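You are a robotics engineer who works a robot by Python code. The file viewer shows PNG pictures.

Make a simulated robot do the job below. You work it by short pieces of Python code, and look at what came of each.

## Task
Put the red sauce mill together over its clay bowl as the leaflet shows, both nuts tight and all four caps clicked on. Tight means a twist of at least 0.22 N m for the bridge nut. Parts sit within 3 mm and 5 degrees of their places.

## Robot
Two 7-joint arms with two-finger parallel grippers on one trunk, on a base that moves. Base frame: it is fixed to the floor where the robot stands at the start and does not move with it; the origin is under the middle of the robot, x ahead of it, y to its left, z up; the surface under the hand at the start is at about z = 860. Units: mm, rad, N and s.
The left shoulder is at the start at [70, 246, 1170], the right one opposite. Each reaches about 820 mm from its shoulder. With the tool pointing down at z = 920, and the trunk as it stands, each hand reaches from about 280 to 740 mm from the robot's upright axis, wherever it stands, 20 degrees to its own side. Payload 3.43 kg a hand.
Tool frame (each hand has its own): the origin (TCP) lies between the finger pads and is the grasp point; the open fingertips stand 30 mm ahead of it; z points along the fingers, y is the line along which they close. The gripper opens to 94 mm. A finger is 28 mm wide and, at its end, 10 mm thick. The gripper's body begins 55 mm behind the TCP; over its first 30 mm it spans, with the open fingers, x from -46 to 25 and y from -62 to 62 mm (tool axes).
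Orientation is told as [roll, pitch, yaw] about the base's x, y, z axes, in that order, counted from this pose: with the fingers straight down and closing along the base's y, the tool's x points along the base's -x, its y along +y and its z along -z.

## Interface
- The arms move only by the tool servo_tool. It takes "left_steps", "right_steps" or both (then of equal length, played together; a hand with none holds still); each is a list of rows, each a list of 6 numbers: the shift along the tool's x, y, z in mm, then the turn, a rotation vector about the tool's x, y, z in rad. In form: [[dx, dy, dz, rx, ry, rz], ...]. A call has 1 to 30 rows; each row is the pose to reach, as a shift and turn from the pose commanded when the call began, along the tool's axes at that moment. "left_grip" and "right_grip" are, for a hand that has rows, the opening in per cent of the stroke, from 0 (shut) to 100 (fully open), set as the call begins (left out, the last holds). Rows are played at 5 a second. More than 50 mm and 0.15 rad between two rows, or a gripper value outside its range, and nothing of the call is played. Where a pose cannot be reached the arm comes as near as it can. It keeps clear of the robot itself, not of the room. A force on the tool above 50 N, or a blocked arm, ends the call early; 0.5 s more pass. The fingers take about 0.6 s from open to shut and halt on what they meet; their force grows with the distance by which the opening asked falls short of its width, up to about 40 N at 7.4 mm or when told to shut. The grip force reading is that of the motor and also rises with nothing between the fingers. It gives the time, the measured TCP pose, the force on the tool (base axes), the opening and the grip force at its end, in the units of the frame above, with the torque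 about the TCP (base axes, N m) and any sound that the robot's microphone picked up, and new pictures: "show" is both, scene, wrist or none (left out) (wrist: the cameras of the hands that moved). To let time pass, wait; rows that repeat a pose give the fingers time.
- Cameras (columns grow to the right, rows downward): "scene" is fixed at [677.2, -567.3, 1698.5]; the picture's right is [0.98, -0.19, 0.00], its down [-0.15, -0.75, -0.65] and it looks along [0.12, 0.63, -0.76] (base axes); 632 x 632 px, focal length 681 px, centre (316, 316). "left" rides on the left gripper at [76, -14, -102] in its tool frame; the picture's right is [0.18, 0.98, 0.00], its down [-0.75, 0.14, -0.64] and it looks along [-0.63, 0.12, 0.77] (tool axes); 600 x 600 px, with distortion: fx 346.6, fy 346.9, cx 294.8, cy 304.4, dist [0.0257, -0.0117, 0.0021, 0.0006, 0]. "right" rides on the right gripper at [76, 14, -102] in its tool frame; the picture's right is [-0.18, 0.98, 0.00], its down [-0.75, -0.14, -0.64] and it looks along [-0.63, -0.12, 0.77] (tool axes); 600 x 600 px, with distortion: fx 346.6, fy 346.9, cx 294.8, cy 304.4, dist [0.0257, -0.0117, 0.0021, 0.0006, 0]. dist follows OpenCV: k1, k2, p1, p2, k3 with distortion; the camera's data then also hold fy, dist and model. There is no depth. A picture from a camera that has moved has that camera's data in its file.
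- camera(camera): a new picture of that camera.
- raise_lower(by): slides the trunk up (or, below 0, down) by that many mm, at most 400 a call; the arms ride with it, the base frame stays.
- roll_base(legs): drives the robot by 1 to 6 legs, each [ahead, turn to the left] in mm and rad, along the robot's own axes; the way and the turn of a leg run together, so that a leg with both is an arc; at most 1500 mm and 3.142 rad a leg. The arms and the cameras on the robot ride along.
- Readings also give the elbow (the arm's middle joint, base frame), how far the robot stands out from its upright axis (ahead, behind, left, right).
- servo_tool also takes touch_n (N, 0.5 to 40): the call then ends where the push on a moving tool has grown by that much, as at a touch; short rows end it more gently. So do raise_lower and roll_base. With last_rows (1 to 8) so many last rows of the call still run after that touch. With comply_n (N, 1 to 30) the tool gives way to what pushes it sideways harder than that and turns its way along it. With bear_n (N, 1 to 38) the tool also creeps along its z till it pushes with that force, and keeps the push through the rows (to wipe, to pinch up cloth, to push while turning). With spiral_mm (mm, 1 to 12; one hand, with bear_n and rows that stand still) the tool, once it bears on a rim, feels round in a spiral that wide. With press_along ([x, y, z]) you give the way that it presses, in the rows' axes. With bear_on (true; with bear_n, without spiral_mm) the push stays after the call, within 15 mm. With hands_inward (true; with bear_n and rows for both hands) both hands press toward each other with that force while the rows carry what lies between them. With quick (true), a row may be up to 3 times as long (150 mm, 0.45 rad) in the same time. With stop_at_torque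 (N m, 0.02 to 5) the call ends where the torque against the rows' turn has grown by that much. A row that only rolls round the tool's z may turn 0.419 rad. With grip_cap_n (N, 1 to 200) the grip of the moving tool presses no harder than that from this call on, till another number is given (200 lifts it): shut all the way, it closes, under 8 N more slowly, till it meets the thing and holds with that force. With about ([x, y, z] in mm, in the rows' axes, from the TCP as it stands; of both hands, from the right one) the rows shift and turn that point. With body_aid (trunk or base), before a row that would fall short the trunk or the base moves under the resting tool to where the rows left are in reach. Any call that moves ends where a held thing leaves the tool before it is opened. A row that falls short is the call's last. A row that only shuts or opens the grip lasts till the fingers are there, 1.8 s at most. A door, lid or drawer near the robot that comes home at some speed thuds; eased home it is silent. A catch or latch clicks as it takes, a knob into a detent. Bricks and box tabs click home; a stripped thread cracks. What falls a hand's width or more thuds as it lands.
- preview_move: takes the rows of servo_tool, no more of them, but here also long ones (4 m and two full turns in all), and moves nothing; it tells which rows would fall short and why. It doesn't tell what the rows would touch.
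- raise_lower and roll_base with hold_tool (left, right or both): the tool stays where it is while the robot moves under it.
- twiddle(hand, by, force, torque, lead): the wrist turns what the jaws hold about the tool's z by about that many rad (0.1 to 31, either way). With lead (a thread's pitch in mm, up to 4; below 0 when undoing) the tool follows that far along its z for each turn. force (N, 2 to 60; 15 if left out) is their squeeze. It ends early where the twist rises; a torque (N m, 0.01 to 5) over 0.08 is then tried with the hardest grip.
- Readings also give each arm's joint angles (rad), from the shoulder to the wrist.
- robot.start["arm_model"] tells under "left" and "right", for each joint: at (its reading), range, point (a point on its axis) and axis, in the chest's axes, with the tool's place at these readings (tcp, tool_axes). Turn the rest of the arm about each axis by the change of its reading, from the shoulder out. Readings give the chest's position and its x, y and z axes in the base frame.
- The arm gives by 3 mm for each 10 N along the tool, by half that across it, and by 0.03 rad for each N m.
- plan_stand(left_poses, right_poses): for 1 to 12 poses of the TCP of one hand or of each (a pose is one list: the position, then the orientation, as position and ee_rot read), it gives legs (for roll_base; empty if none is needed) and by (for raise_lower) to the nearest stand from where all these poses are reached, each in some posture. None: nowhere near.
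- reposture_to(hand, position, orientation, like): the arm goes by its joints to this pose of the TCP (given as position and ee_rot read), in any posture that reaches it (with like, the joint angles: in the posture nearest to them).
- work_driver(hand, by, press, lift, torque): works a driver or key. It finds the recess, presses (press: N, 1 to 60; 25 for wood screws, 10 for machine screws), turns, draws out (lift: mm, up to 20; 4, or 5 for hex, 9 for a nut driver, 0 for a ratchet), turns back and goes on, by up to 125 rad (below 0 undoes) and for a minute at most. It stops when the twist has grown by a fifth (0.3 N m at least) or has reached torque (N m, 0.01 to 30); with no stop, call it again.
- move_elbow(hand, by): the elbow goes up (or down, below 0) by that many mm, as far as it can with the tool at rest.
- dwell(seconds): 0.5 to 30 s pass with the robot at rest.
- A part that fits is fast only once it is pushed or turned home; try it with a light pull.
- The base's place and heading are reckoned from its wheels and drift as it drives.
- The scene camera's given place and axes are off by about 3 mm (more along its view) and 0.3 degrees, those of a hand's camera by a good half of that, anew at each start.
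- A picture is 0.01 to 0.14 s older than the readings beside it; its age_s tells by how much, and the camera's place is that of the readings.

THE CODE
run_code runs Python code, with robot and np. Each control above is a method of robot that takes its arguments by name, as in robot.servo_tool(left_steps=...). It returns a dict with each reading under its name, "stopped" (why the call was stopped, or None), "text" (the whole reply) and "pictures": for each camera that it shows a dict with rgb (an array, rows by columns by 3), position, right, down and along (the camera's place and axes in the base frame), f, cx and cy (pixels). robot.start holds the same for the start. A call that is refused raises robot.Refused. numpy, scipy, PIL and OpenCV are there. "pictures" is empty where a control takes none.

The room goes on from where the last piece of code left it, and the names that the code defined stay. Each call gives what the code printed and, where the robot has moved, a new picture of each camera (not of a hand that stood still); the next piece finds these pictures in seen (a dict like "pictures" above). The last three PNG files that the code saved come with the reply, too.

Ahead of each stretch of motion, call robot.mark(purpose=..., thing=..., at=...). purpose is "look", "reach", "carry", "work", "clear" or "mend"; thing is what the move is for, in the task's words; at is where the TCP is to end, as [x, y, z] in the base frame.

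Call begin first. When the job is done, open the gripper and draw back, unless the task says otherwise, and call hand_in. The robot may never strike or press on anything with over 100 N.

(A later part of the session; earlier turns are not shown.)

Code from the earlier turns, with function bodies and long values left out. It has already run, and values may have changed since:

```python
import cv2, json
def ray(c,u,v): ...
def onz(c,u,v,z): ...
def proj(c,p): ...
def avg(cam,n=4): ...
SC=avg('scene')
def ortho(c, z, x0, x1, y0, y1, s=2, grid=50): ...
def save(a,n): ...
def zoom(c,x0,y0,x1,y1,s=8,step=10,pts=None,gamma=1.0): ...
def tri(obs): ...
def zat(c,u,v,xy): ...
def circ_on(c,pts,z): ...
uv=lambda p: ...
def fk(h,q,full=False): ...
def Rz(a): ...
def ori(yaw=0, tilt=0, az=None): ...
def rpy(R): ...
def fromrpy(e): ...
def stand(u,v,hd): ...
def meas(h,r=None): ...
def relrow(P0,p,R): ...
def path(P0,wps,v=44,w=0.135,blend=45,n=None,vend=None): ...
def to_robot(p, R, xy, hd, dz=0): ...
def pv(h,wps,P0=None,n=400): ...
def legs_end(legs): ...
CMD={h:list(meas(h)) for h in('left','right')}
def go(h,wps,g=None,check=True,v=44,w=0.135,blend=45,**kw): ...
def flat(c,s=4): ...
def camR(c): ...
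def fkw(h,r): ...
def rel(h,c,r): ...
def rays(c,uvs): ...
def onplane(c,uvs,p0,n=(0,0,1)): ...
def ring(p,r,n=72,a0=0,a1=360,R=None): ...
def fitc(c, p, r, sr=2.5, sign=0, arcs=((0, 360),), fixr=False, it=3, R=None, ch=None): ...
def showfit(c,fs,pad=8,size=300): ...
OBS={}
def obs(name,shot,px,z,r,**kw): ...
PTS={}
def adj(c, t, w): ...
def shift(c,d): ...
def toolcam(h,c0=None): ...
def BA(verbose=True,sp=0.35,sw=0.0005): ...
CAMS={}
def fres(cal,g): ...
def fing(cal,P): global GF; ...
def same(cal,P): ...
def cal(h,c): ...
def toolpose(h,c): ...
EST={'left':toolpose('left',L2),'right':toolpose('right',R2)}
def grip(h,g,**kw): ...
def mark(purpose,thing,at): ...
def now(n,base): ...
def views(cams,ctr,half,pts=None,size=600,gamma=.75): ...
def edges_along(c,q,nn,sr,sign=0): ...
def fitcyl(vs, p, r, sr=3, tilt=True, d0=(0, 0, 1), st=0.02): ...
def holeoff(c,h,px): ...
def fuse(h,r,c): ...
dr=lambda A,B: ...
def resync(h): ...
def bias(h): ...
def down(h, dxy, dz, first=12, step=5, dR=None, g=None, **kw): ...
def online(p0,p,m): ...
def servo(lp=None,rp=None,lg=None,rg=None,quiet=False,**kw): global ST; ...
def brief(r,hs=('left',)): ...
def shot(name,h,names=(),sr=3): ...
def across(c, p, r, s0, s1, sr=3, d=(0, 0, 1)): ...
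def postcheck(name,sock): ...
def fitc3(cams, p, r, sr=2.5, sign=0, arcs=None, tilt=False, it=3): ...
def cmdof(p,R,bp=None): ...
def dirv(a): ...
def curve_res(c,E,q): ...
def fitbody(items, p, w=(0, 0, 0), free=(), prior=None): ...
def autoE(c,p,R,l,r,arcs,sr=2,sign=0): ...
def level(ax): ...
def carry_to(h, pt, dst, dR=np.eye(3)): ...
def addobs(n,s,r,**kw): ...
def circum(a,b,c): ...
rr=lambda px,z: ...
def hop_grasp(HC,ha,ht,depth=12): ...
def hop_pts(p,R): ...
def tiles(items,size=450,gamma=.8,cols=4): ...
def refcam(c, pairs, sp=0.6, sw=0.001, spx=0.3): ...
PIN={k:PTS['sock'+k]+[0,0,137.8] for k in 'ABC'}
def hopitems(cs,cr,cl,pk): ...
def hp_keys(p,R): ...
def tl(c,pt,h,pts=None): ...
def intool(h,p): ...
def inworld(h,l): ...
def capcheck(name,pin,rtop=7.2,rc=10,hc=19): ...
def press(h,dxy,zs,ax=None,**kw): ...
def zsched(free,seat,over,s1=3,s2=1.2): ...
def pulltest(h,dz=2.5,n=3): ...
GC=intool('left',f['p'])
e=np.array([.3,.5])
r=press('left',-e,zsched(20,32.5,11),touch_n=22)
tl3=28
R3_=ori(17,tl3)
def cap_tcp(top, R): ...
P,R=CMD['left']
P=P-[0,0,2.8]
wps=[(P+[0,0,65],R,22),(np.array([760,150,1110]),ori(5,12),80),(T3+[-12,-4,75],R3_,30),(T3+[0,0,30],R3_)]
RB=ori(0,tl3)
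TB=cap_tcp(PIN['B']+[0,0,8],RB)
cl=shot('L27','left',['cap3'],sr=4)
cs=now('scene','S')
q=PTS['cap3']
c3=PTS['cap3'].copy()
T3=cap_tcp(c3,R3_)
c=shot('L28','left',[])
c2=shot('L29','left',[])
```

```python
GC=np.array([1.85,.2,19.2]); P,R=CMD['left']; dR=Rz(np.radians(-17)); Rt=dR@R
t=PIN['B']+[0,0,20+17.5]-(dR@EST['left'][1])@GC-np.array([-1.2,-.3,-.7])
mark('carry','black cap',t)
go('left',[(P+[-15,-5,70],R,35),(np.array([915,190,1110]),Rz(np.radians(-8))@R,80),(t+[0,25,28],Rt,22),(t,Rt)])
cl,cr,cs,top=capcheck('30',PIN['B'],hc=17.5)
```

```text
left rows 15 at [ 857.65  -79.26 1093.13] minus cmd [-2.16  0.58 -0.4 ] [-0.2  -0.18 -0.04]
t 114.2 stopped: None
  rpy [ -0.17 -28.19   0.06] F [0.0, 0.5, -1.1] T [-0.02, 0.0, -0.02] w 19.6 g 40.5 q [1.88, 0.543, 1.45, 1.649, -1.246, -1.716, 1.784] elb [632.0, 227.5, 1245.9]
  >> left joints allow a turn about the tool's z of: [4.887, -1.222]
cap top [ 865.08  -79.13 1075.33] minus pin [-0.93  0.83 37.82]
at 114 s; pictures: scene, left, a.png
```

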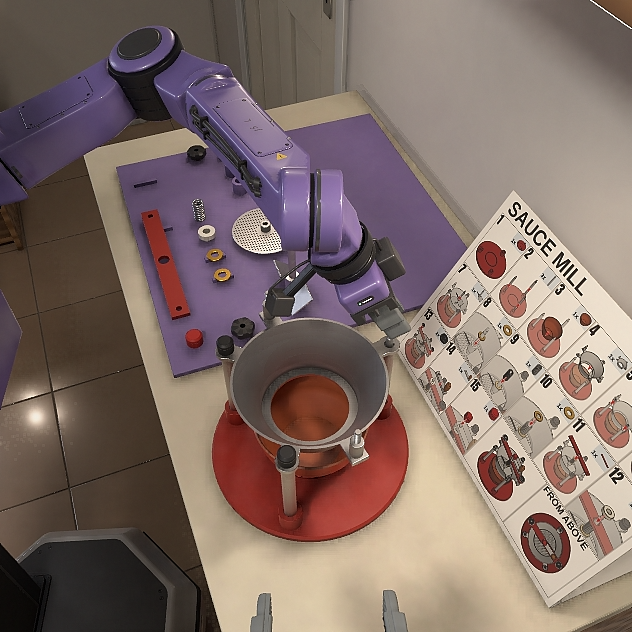

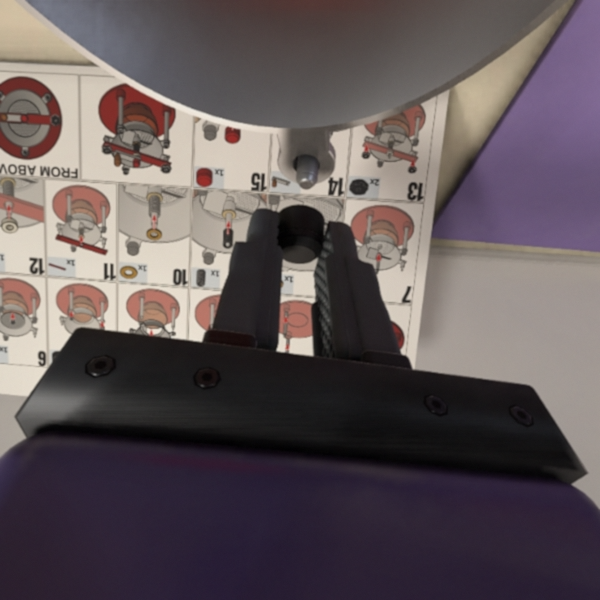

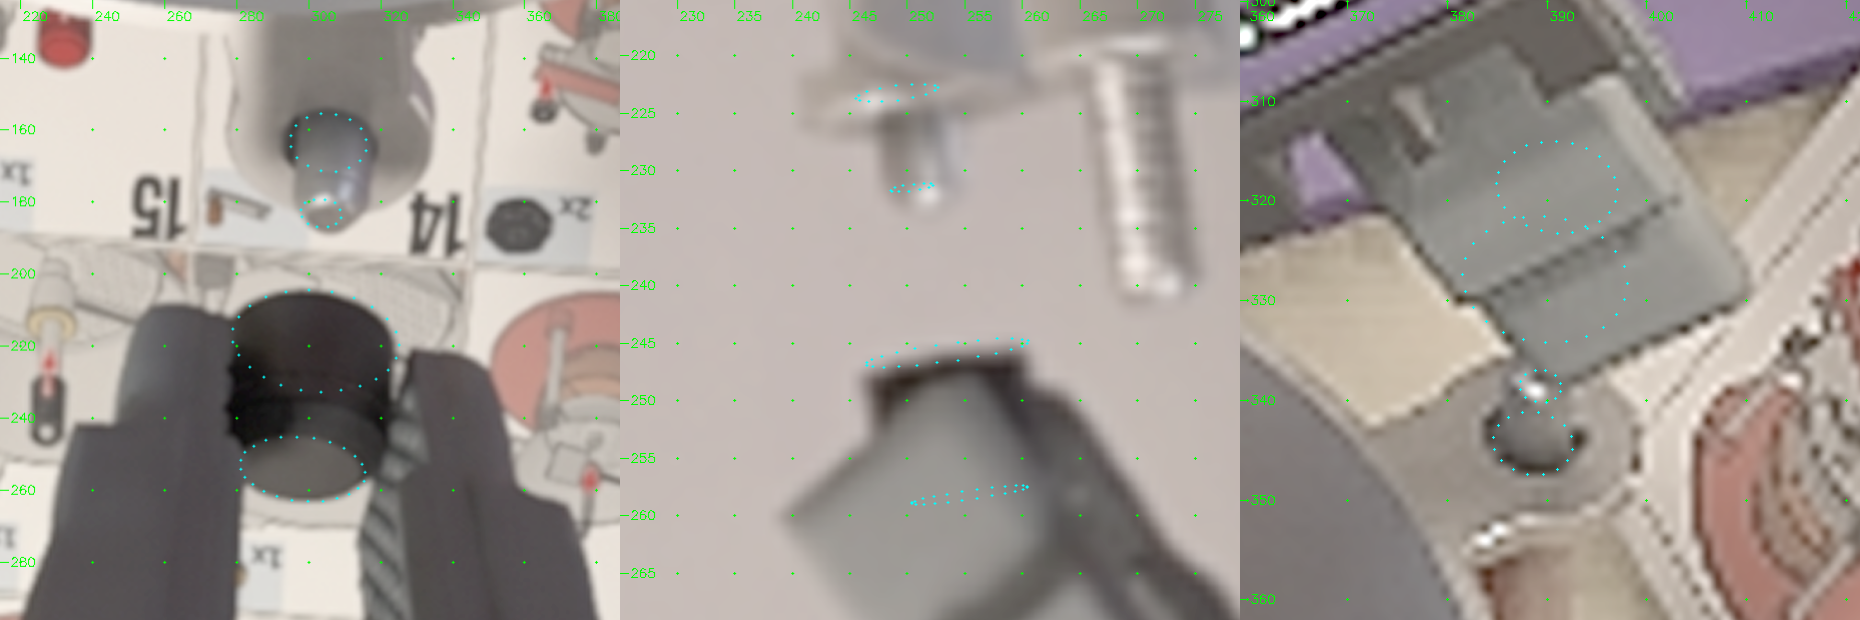

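```python
e=np.array([-.6,0.])
mark('work','black cap',EST['left'][0]+[-e[0],-e[1],-30])
r=press('left',-e,zsched(18,30,11),touch_n=20)
print('cap top',inworld('left',GC))
if 'snap' in r['text']: pulltest('left',2.8)
cr=now('right','R30'); save(tiles([tl(cr,PIN['B'],25),tl(shot('L31','left'),PIN['B'],60)],600,.6),'a.png')
```

```text
left rows 16 at [ 858.48  -79.88 1064.5 ] minus cmd [-1.93 -0.04  0.  ] [ 0.12 -0.57 -0.11]
t 118.5 stopped: stopped in row 16 (left hand): the force on the tool changed by as much as was asked; the commanded pose now lies on the row's line, as far along as the tool got
  rpy [  0.17 -28.59  -0.17] F [-0.3, 1.1, 3.5] T [0.04, 0.05, 0.0] w 19.6 g 40.3 q [1.829, 0.546, 1.424, 1.67, -1.328, -1.665, 1.796] elb [632.4, 226.2, 1235.3]
  >> left joints allow a turn about the tool's z of: [4.712, -1.222] | heard: snap
cap top [ 866.04  -79.66 1046.75]
rose 0.38 F [0.4, 0.7, -2.7] T [0.12, 0.08, 0.0] None ['left_mean force: [-0.46, 0.42, -0.8]', 'right_mean force: [0.16, 0.21, 0.5]']
at 119 s; pictures: scene, left, a.png
```

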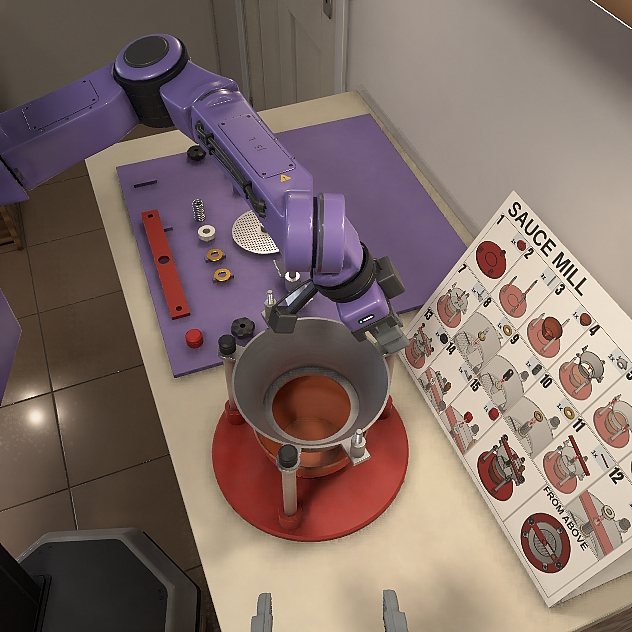

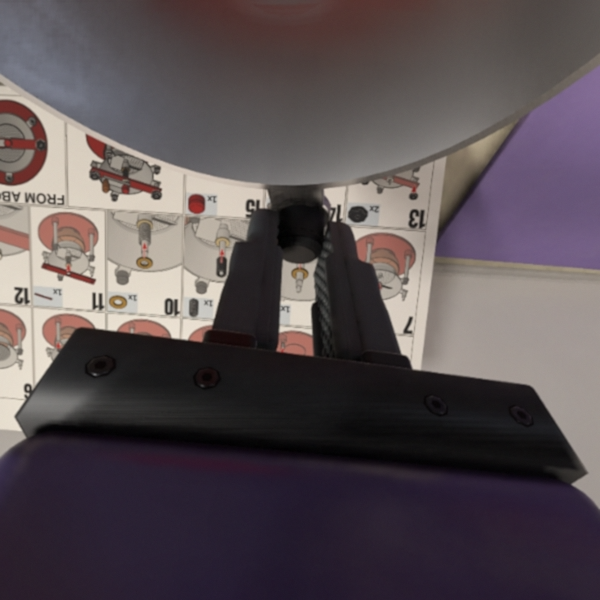

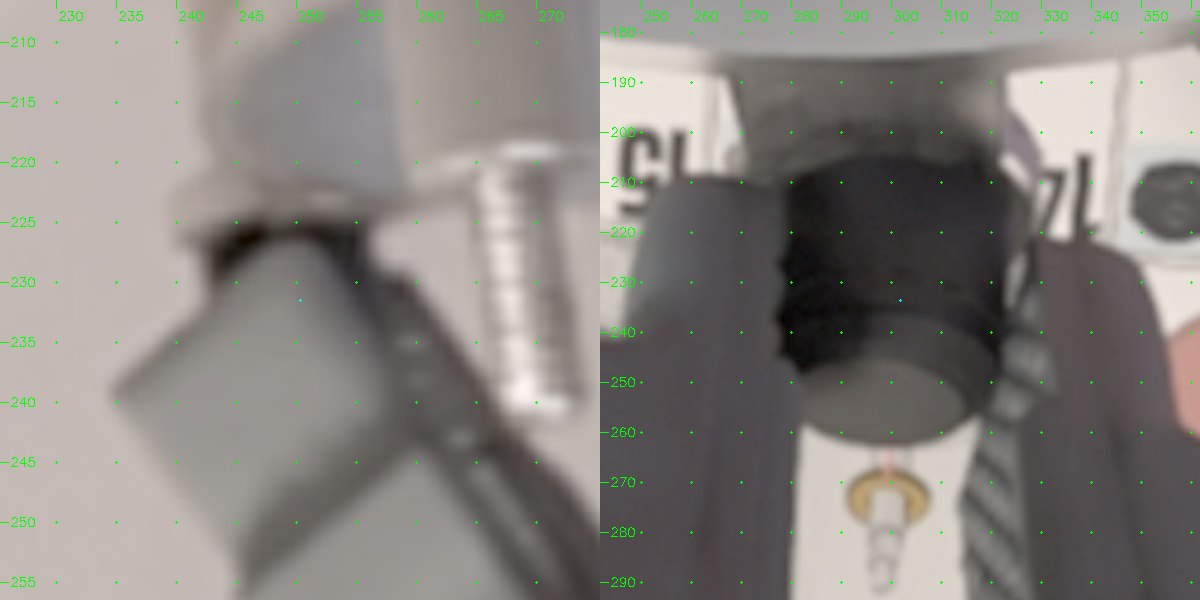

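```python
sv=PTS['sieve']; print(sv)
f=fitc3([CAMS['S'],CAMS['L1'],CAMS['L2'],CAMS['L0']],np.r_[sv[:2],879],58.5,arcs=[((10,170),),((-90,90),),((-130,20),),((60,110),(240,290))],sr=3,sign=-1); print('disc',f); SV=f
for k in('L1','L2','L3'):
    g=fitc(CAMS[k],sv,8.5,sr=2,arcs=((100,260),)); print(k,g['p'],g['r'],g['rms'])
z0=SV['p'][2]
pts=np.vstack([ring(sv,8.5,24),ring(np.r_[sv[:2],z0],8.5,24),ring(SV['p'],SV['r'],60),ring(SV['p']-[0,0,3],SV['r'],60)])
save(np.vstack([views([CAMS['L3'],CAMS['R3'],CAMS['L15']],sv-[0,0,15],70,pts,620,.7),views([CAMS['L8'],CAMS['R3'],CAMS['L26']],PTS['rotor']-[0,0,60],80,None,620,.7)]),'a.png')
```

```text
[760.83 316.74 895.95]
disc {'p': array([760.92, 316.78, 882.21]), 'r': np.float64(59.08064815528858), 'tilt': array([ 0., -0.]), 'R': array([[ 1., -0., -0.],
       [-0.,  1., -0.],
       [ 0.,  0.,  1.]]), 'rms': 0.09806889488389106}
L1 [762.32 317.31 895.95] 10.158419537181542 0.13974635577217767
L2 [760.23 317.25 895.95] 8.238159055329328 0.17621143513007248
L3 [760.61 317.16 895.95] 8.569311529121826 0.12992665744915322
at 119 s; pictures: a.png
```

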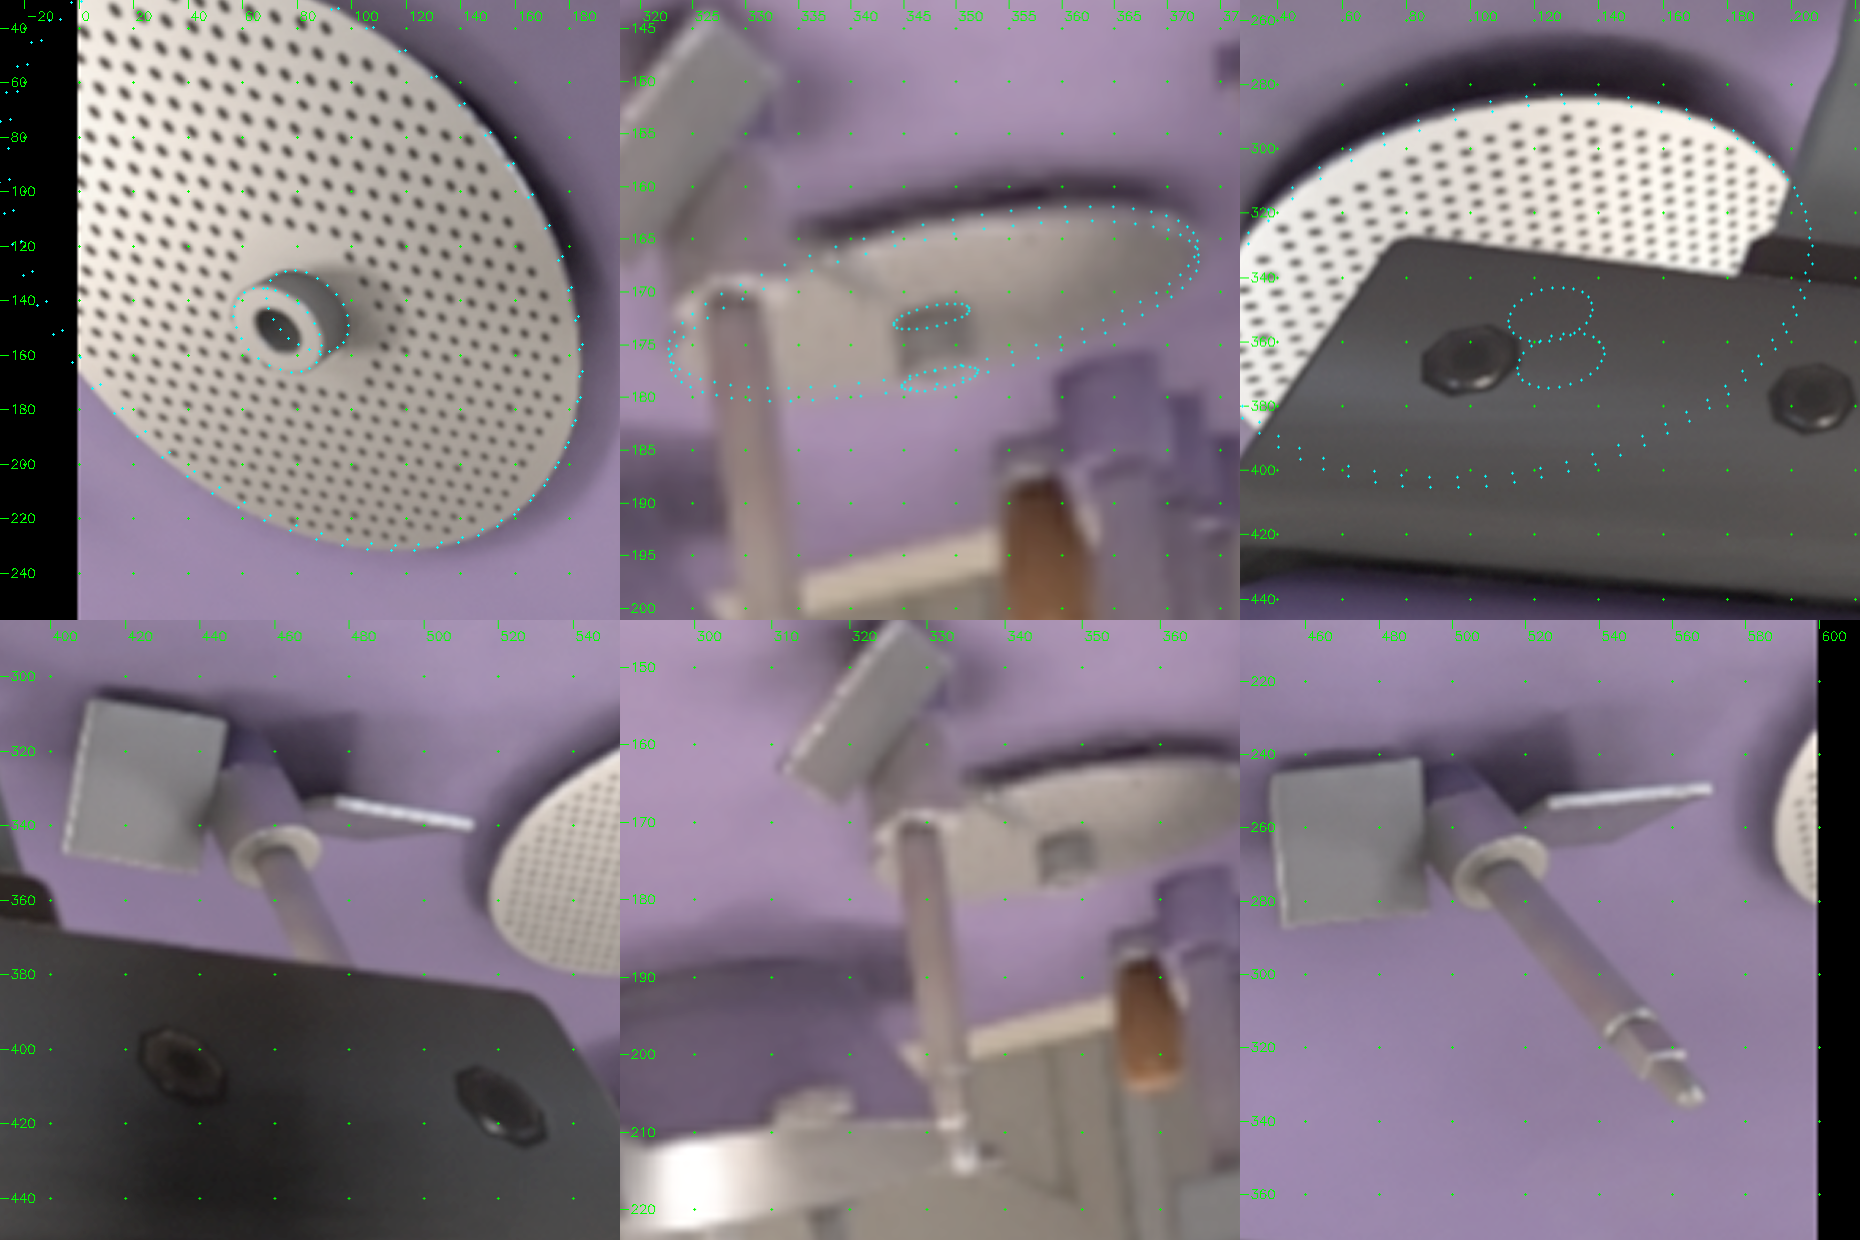

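```python
P,R=CMD['left']; P=P-[0,0,2.8]; servo(lp=[(P,R)],quiet=True)
mark('clear','black cap',P+[0,0,55]); grip('left',33,quiet=True)
t,Rt=cmdof(np.r_[sv[:2],916],ori(8.5),np.array([-.3,-.3,-1.2]))
mark('reach','sieve',t)
go('left',[(P+[-12,0,60],R,22),(np.array([800,180,1105]),ori(6,6),60),(t+[0,0,110],Rt,50),(t,Rt)])
FITS=[]; cl=shot('L32','left',['sieve']); cr=shot('R32','right',[]); cs=now('scene','S')
print('hub in tool',intool('left',sv))
K=hp_keys(np.r_[758.7,-111.4,1026.3],Rz(np.radians(16.4)))
save(tiles([tl(cs,K['sR'],12),tl(cs,K['sL'],12),tl(cr,K['sR'],14),tl(cr,K['sL'],12)]+[tl(cr,PIN[k],25,ring(PIN[k]+[0,0,8],7,16)) for k in 'ABC']+[tl(cs,np.r_[758.7,-111.4,990],75,np.vstack([ring([758.7,-111.4,962],r,40) for r in(50.5,60)]+[ring([758.7,-111.4,1026.3],94.5,60)]))]),'a.png')
```

```text
left rows 15 at [760.78 317.63 915.46] minus cmd [-0.34  0.6  -1.74] [-0.23  0.06 -0.06]
t 124.6 stopped: None
  rpy [-0.23  0.17  8.42] F [0.3, -0.4, -0.2] T [-0.01, -0.05, 0.04] w 33.6 g 0.0 q [1.827, 1.517, 1.122, 1.772, -1.096, -1.651, 1.037] elb [447.6, 415.7, 1170.5]
  >> left joints allow a turn about the tool's z of: [4.014, -1.92]
sieve [759.7  316.76 895.95] d [-1.13  0.03] r 4.51 rms 0.21 n 72 
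hub in tool [ 0.06 -0.82 19.51]
at 125 s; pictures: scene, left, a.png
```

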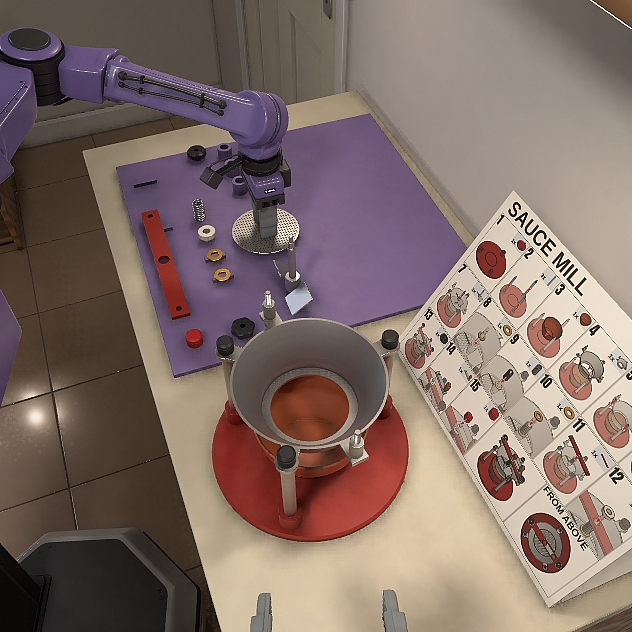

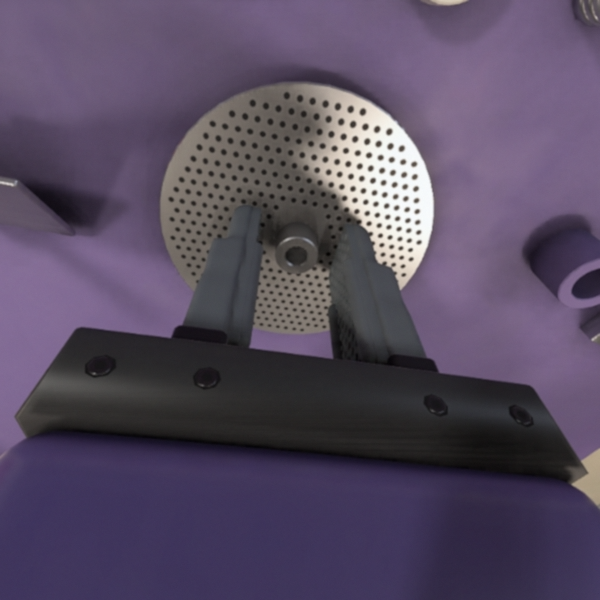

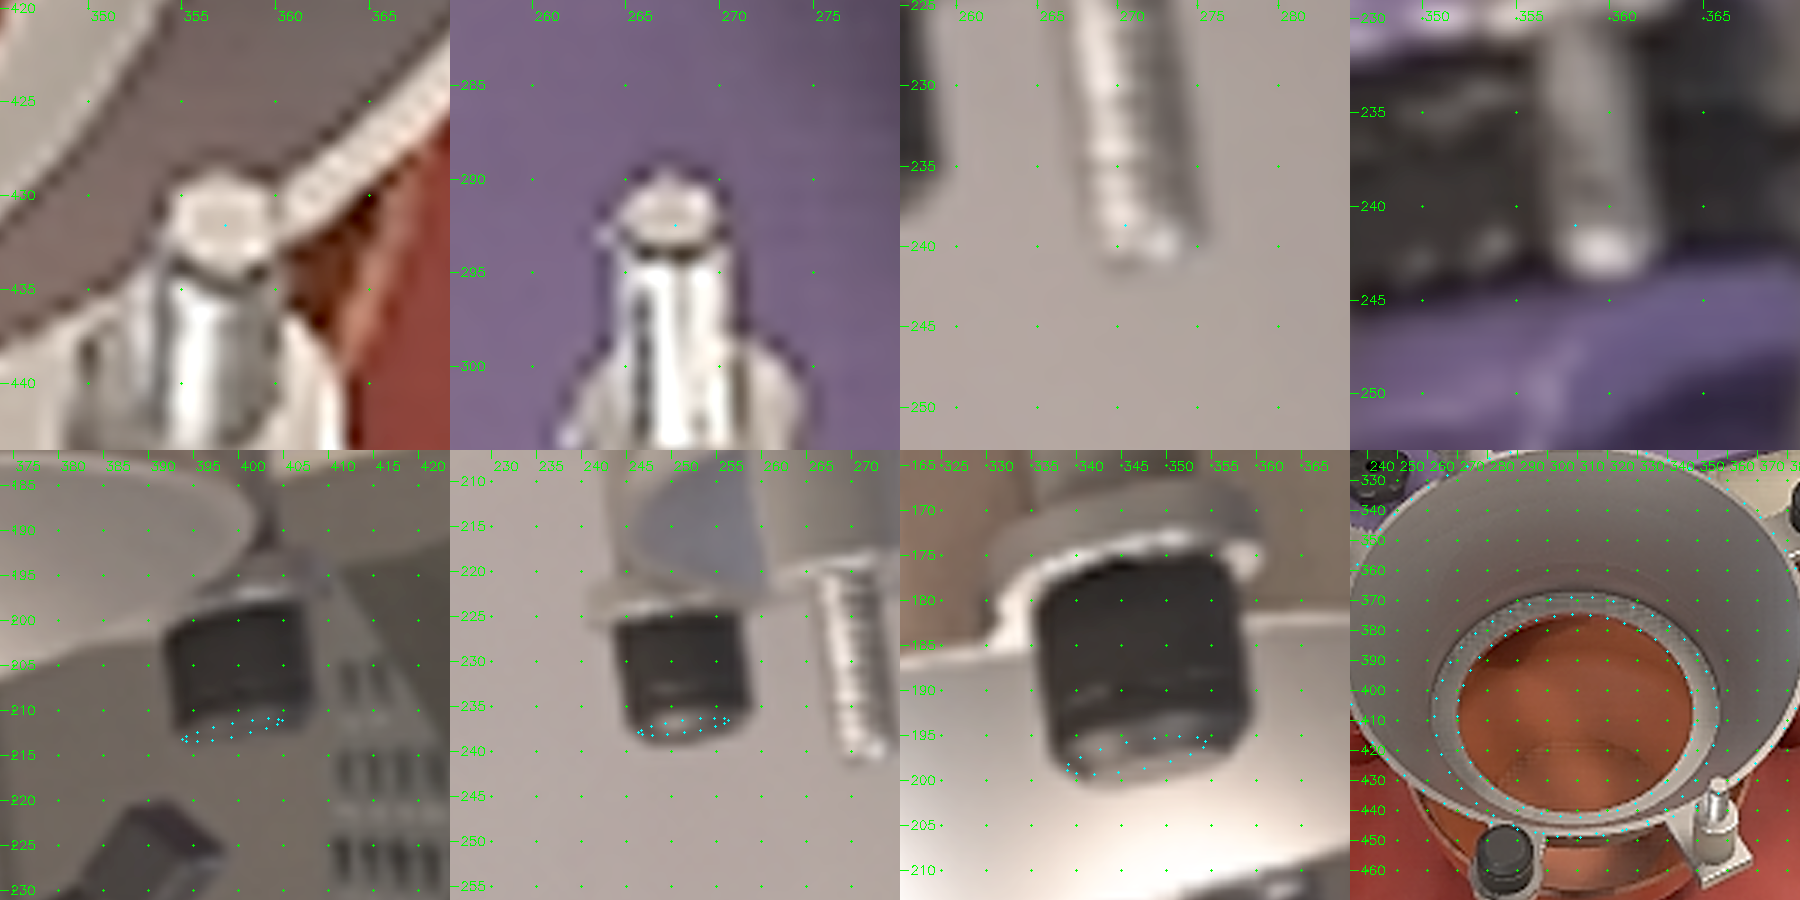

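```python
grip('left',0)
c=shot('L33','left',[]); f=fitc(c,SV['p']+[0,0,.5],59.1,sign=-1,sr=3,arcs=((90,280),)); print(f['p'],f['r'],f['rms']); GD=intool('left',f['p']); print('disc in tool',GD)
HM=np.array([758.6,-110.9,1026.3])
P,R=CMD['left']; Rt=R
t=np.r_[HM[:2],990]-EST['left'][1]@GD-np.array([-1.5,0,-.5])
mark('carry','sieve',t)
go('left',[(P+[0,0,225],R,70),(t+[0,0,120],Rt,35),(t,Rt)])
cl=shot('L34','left',[]); cs=now('scene','S')
d=inworld('left',GD); print(d)
f=fitc(cl,d,59.1,sr=3,arcs=((90,280),)); print('disc',f['p'],f['r'],f['rms'])
g=fitc(cl,HM,91.3,sr=4,arcs=((100,150),(215,280))); print('rim',g['p'],g['r'],g['rms'],g['n'])
pts=np.vstack([ring(d,59.1,60),ring(HM,91.3,72),ring(HM-[0,0,64],60.5,60)])
save(zoom(cl,50,0,550,380,3,20,proj(cl,pts),.8),'a.png')
```

```text
left rows 1 at [761.16 317.06 915.09] minus cmd [ 0.04  0.02 -2.11] [-0.2  -0.01 -0.07]
t 125.1 stopped: None
  rpy [-0.23  0.06  8.42] F [-0.2, 0.3, 0.7] T [-0.01, -0.03, 0.0] w 17.1 g 40.1 q [1.827, 1.515, 1.122, 1.775, -1.096, -1.651, 1.04] elb [447.6, 415.7, 1170.5]
  >> left joints allow a turn about the tool's z of: [4.014, -1.92]
[759.87 316.53 882.71] 58.57983788061966 0.29928258018446
disc in tool [ 1.35 -0.23 32.38]
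left rows 19 at [ 760.33 -111.04 1020.93] minus cmd [-1.06 -0.67 -1.94] [-0.12 -0.21 -0.03]
t 129.5 stopped: None
  rpy [-0.17 -0.23  8.48] F [0.8, -0.5, -1.8] T [0.0, 0.0, 0.02] w 17.1 g 39.8 q [1.78, 0.466, 1.436, 1.646, -0.812, -1.836, 2.03] elb [641.8, 202.9, 1223.3]
  >> left joints allow a turn about the tool's z of: [5.585, -1.92]
[ 759.15 -111.53  988.55]
disc [ 759.5  -111.49  988.55] 58.72322300264818 0.09755955053414823
rim [ 758.24 -110.81 1026.3 ] 91.23233891025463 0.3222052978850479 17
at 129 s; pictures: scene, left, a.png
```

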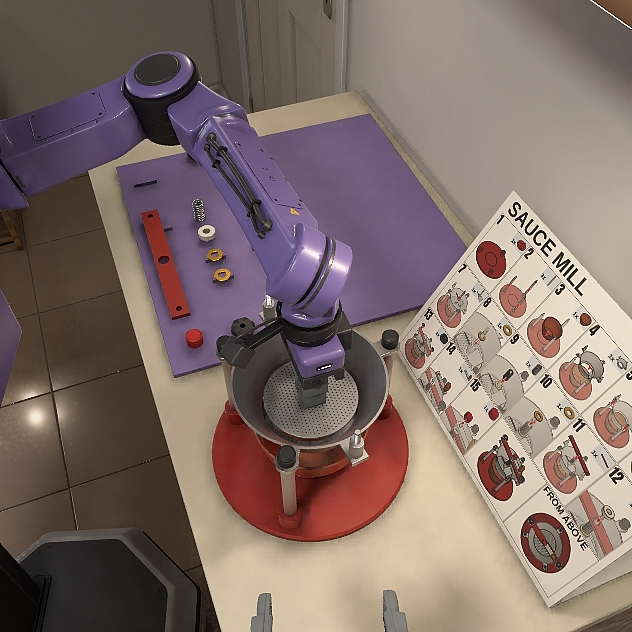

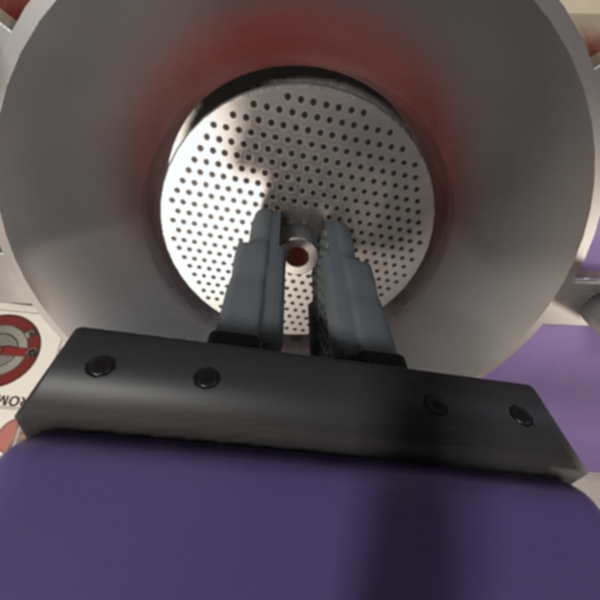

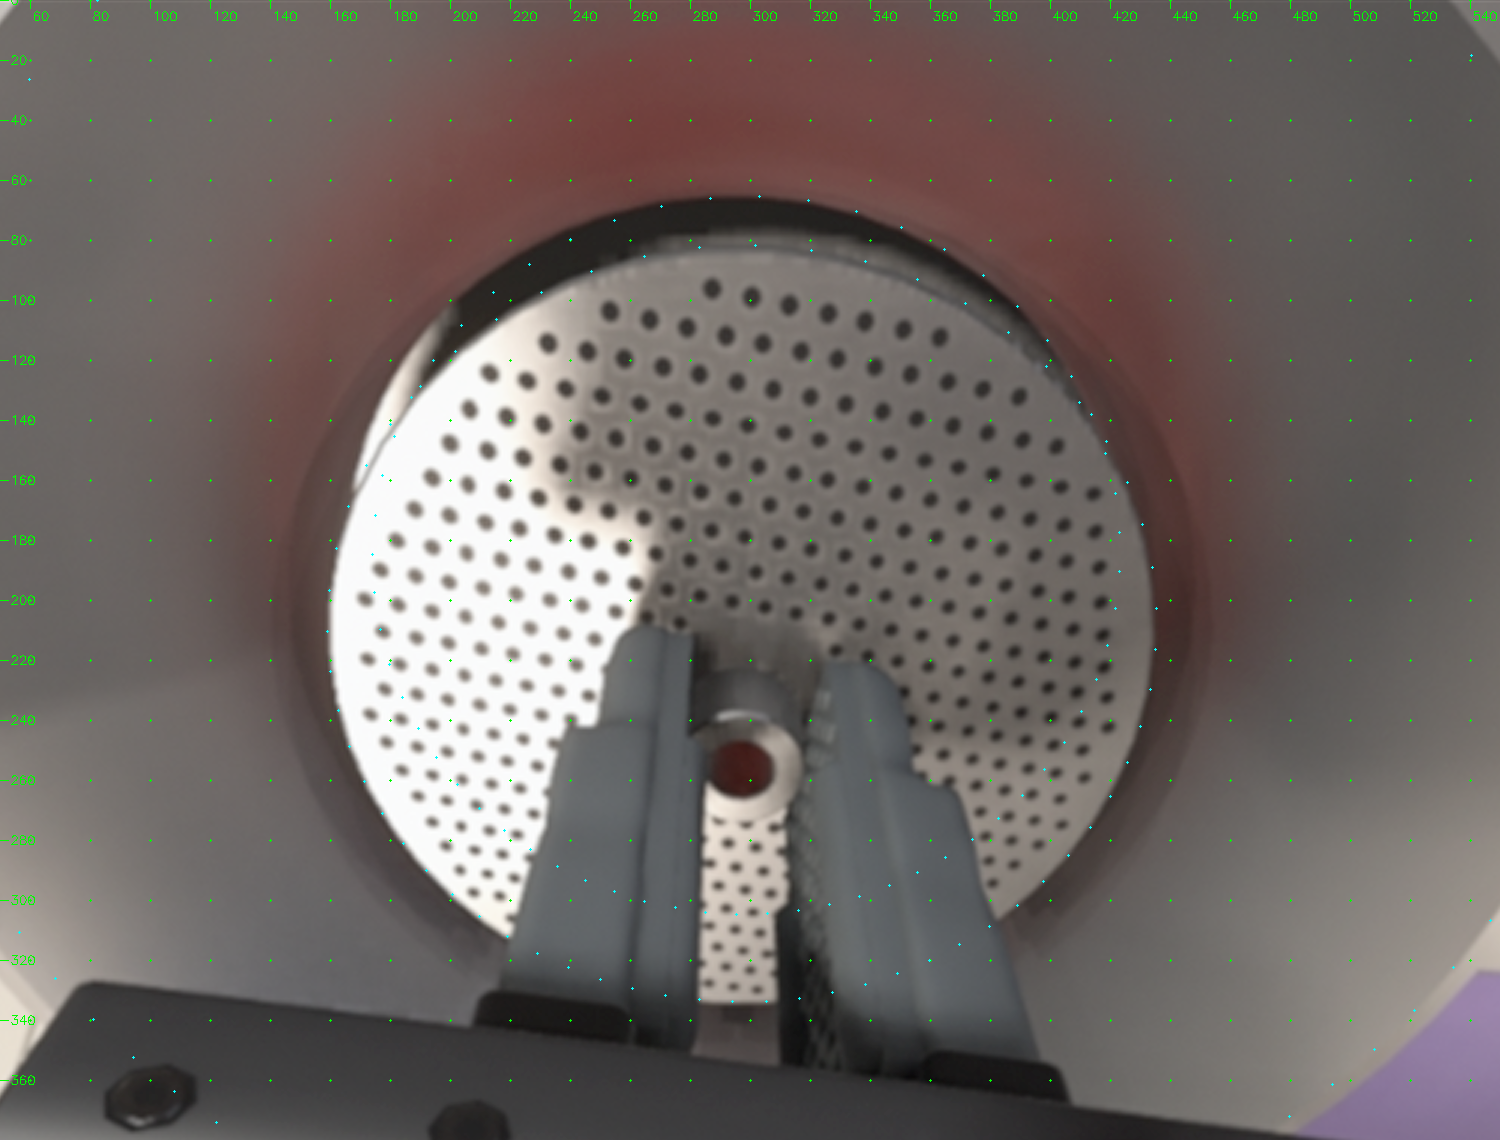

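```python
mark('carry','sieve',EST['left'][0]+[-1.1,.6,-24])
down('left',[-1.1,.6],31,first=8,step=3,touch_n=5)
print(inworld('left',GD))
cl=shot('L35','left',[]); cs=now('scene','S'); d=inworld('left',GD)
save(np.hstack([zoom(cl,130,40,470,380,2.5,20,None,.7),views([cs],d,85,None,850)]),'a.png')
```

```text
left rows 10 at [ 758.66 -111.1  1002.28] minus cmd [-1.63 -1.34  0.  ] [-0.13 -0.21  0.  ]
t 131.6 stopped: stopped in row 8 (left hand): the force on the tool changed by as much as was asked; the commanded pose now lies on the row's line, as far along as the tool got
  rpy [-0.17 -0.23  8.48] F [-0.4, -0.5, 0.1] T [-0.06, 0.0, -0.02] w 17.1 g 40.4 q [1.759, 0.466, 1.412, 1.656, -0.855, -1.787, 2.011] elb [643.1, 205.4, 1216.4]
  >> left joints allow a turn about the tool's z of: [5.585, -1.92]
[ 757.49 -111.6   969.9 ]
at 132 s; pictures: scene, left, a.png
```

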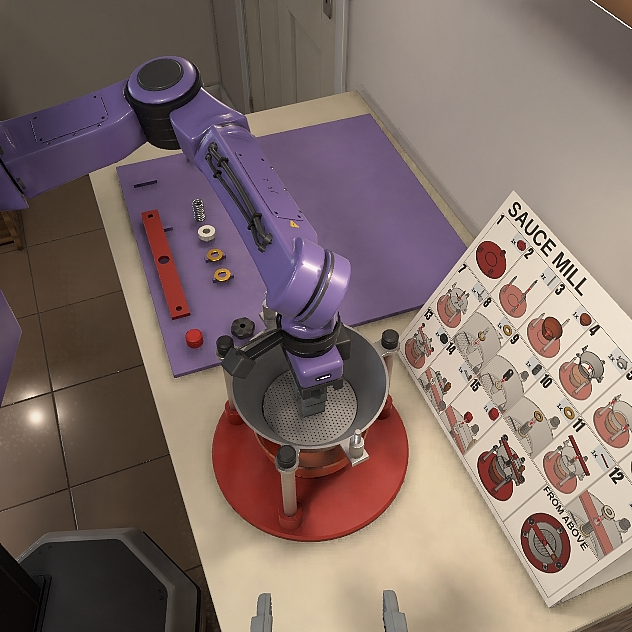

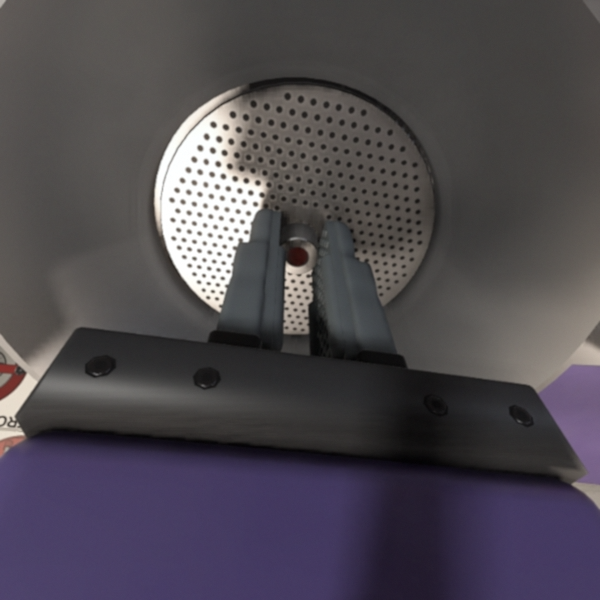

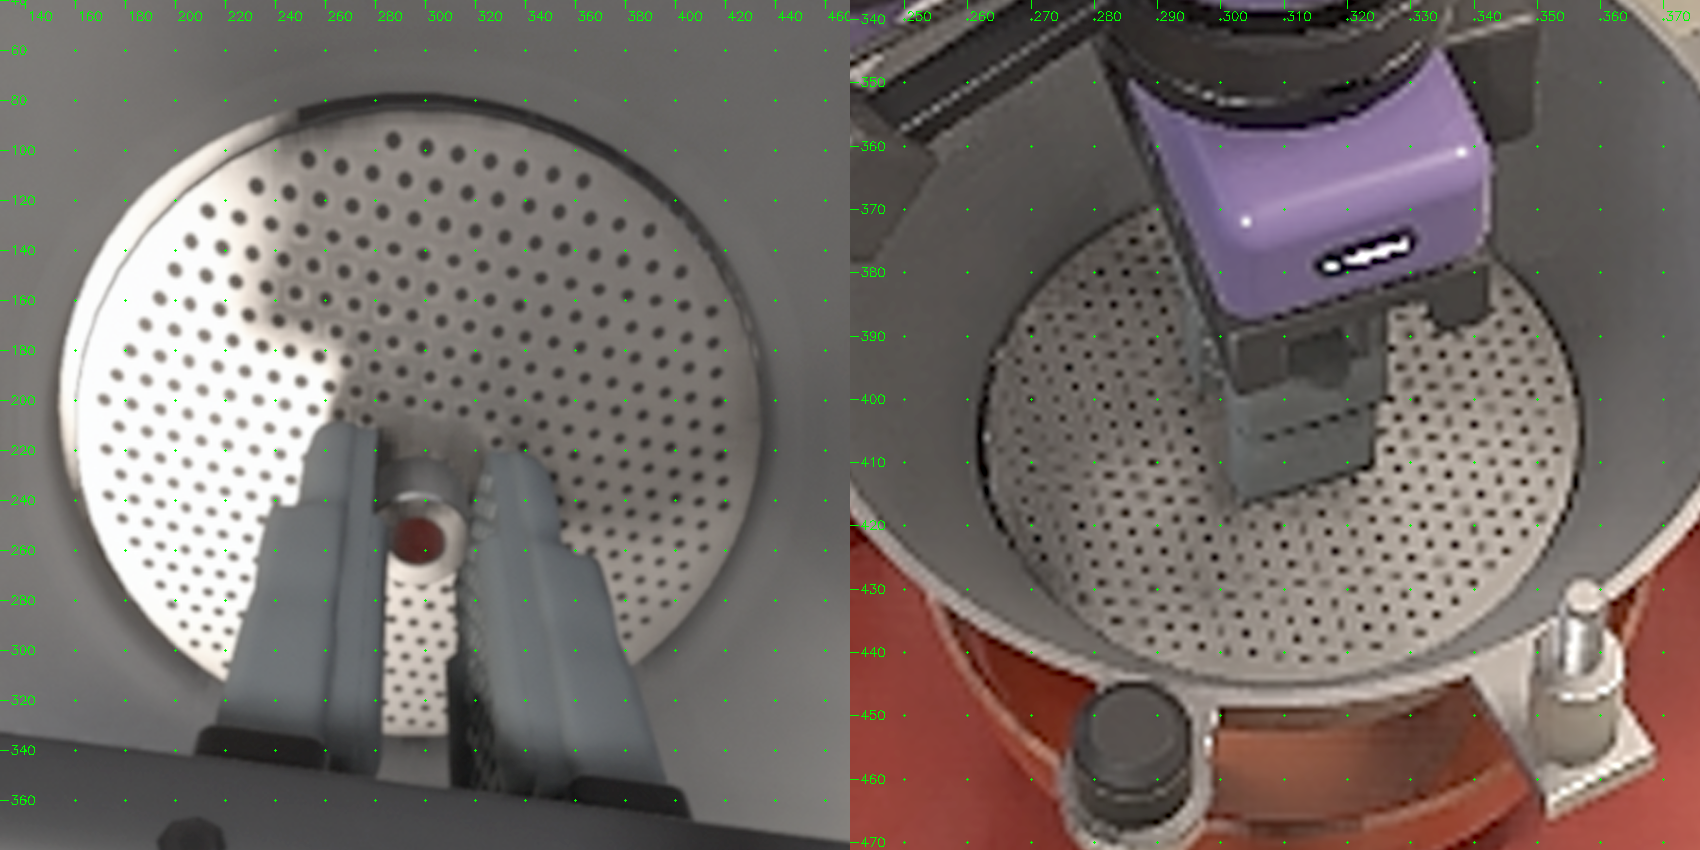

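```python
c23,c26=CAMS['L23'],CAMS['L26']
for z in(960,963,966,969):
    a=fitc(c23,np.r_[HM[:2],z],60.3,sr=3,sign=-1,arcs=((30,240),)); b=fitc(c26,np.r_[HM[:2],z],60.3,sr=3,sign=-1,arcs=((190,300),)); g=fitc(CAMS['L34'],np.r_[HM[:2],z],60.3,sr=3,arcs=((135,250),))
    print(z,a['p'],round(a['r'],2),round(a['rms'],2),b['p'],round(b['r'],2),round(b['rms'],2),g['p'],round(g['r'],2),round(g['rms'],2))
f=fitc3([c23,c26,CAMS['L34']],np.r_[HM[:2],965],60.3,arcs=[((30,240),),((190,300),),((135,250),)],sr=3); print(f)
g=fitc(cl,f['p'],f['r'],sr=3,arcs=((130,260),)); print('ledge now',g['p'],g['r'],g['rms']); g=fitc(cl,d,58.8,sr=2,arcs=((90,280),)); print('disc now',g['p'],g['r'],g['rms'])
save(np.hstack([zoom(c23,330,120,550,320,4,20,proj(c23,ring(f['p'],f['r'],60)),.9),zoom(c26,120,200,340,400,4,20,proj(c26,ring(f['p'],f['r'],60)),.9)]),'a.png')
```

```text
960 [ 759.1  -111.08  960.  ] 61.52 0.5 [ 768.13 -100.68  960.  ] 72.94 0.25 [ 762.43 -111.22  960.  ] 63.95 0.22
963 [ 760.99 -107.34  963.  ] 59.68 0.38 [ 761.13 -107.32  963.  ] 64.2 0.44 [ 760.09 -111.46  963.  ] 61.88 0.17
966 [ 759.29 -111.12  966.  ] 60.99 0.07 [ 757.87 -119.45  966.  ] 55.02 0.23 [ 758.4  -112.06  966.  ] 60.41 0.23
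969 [ 758.07 -110.29  969.  ] 58.27 0.34 [ 755.63 -118.55  969.  ] 54.3 0.2 [ 757.2  -112.51  969.  ] 59.42 0.2
{'p': array([ 755.89, -112.78,  972.24]), 'r': np.float64(58.34590343508573), 'tilt': array([0., 0.]), 'R': array([[ 1.,  0.,  0.],
       [ 0.,  1., -0.],
       [-0.,  0.,  1.]]), 'rms': 0.3126168408179562}
ledge now [ 752.69 -113.15  972.24] 55.640918959839524 0.25733714807823055
disc now [ 757.63 -111.51  969.9 ] 58.47573631529685 0.11369422368099741
at 132 s; pictures: a.png
```

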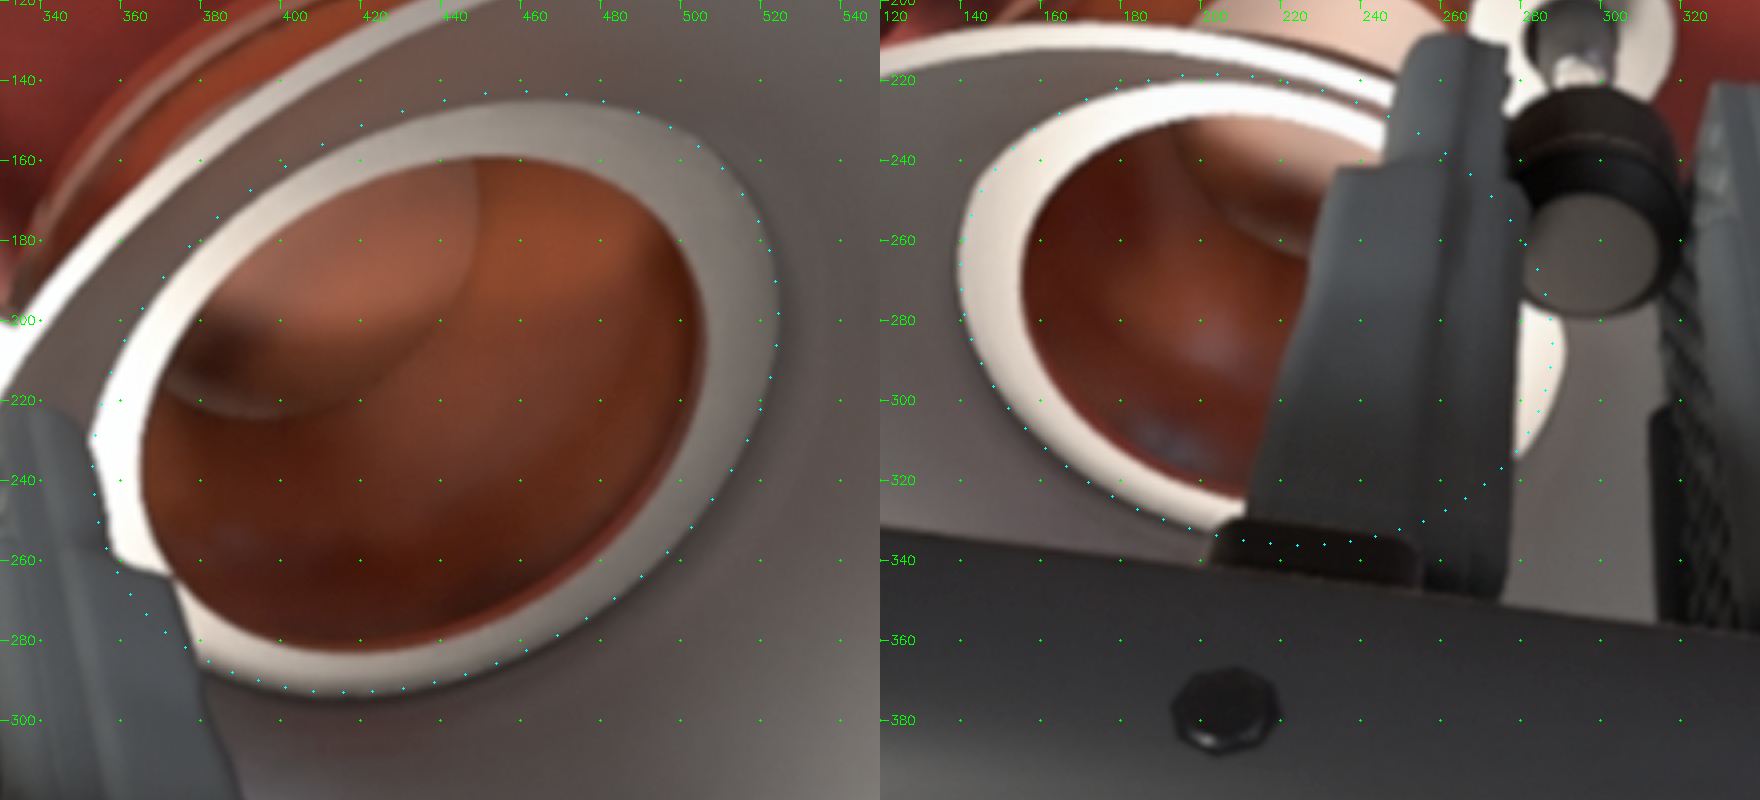

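```python
f=fitc3([c23,c26],np.r_[HM[:2],966],50,arcs=[((0,360),),((170,330),)],sr=3,sign=1); print(f)
z=f['p'][2]
print([round(np.linalg.norm(onz(c23,u,v,z)[:2]-f['p'][:2]),1) for u,v in[(524.5,200),(510,244),(470,279),(420,293.5)]],[round(np.linalg.norm(onz(c26,u,v,z)[:2]-f['p'][:2]),1) for u,v in[(139.3,268),(160,311),(200,333)]])
# sieve thickness: near edge of the disc seen on the mat
save(np.hstack([zoom(CAMS['L21'],0,270,100,350,9,10,None,.7),zoom(SC,230,235,300,262,12.85,5,None,.7).repeat(2,0)[:720] if 0 else cv2.copyMakeBorder(zoom(CAMS['L32'],250,60,350,110,9,10,None,.7),0,270,0,0,0)]),'a.png')
```

```text
{'p': array([ 757.94, -112.17,  967.54]), 'r': np.float64(49.603473264687054), 'tilt': array([ 0., -0.]), 'R': array([[ 1., -0., -0.],
       [-0.,  1., -0.],
       [ 0.,  0.,  1.]]), 'rms': 0.20185313824640638}
[np.float64(60.9), np.float64(62.2), np.float64(61.6), np.float64(60.7)] [np.float64(61.5), np.float64(62.1), np.float64(61.9)]
at 132 s; pictures: a.png
```

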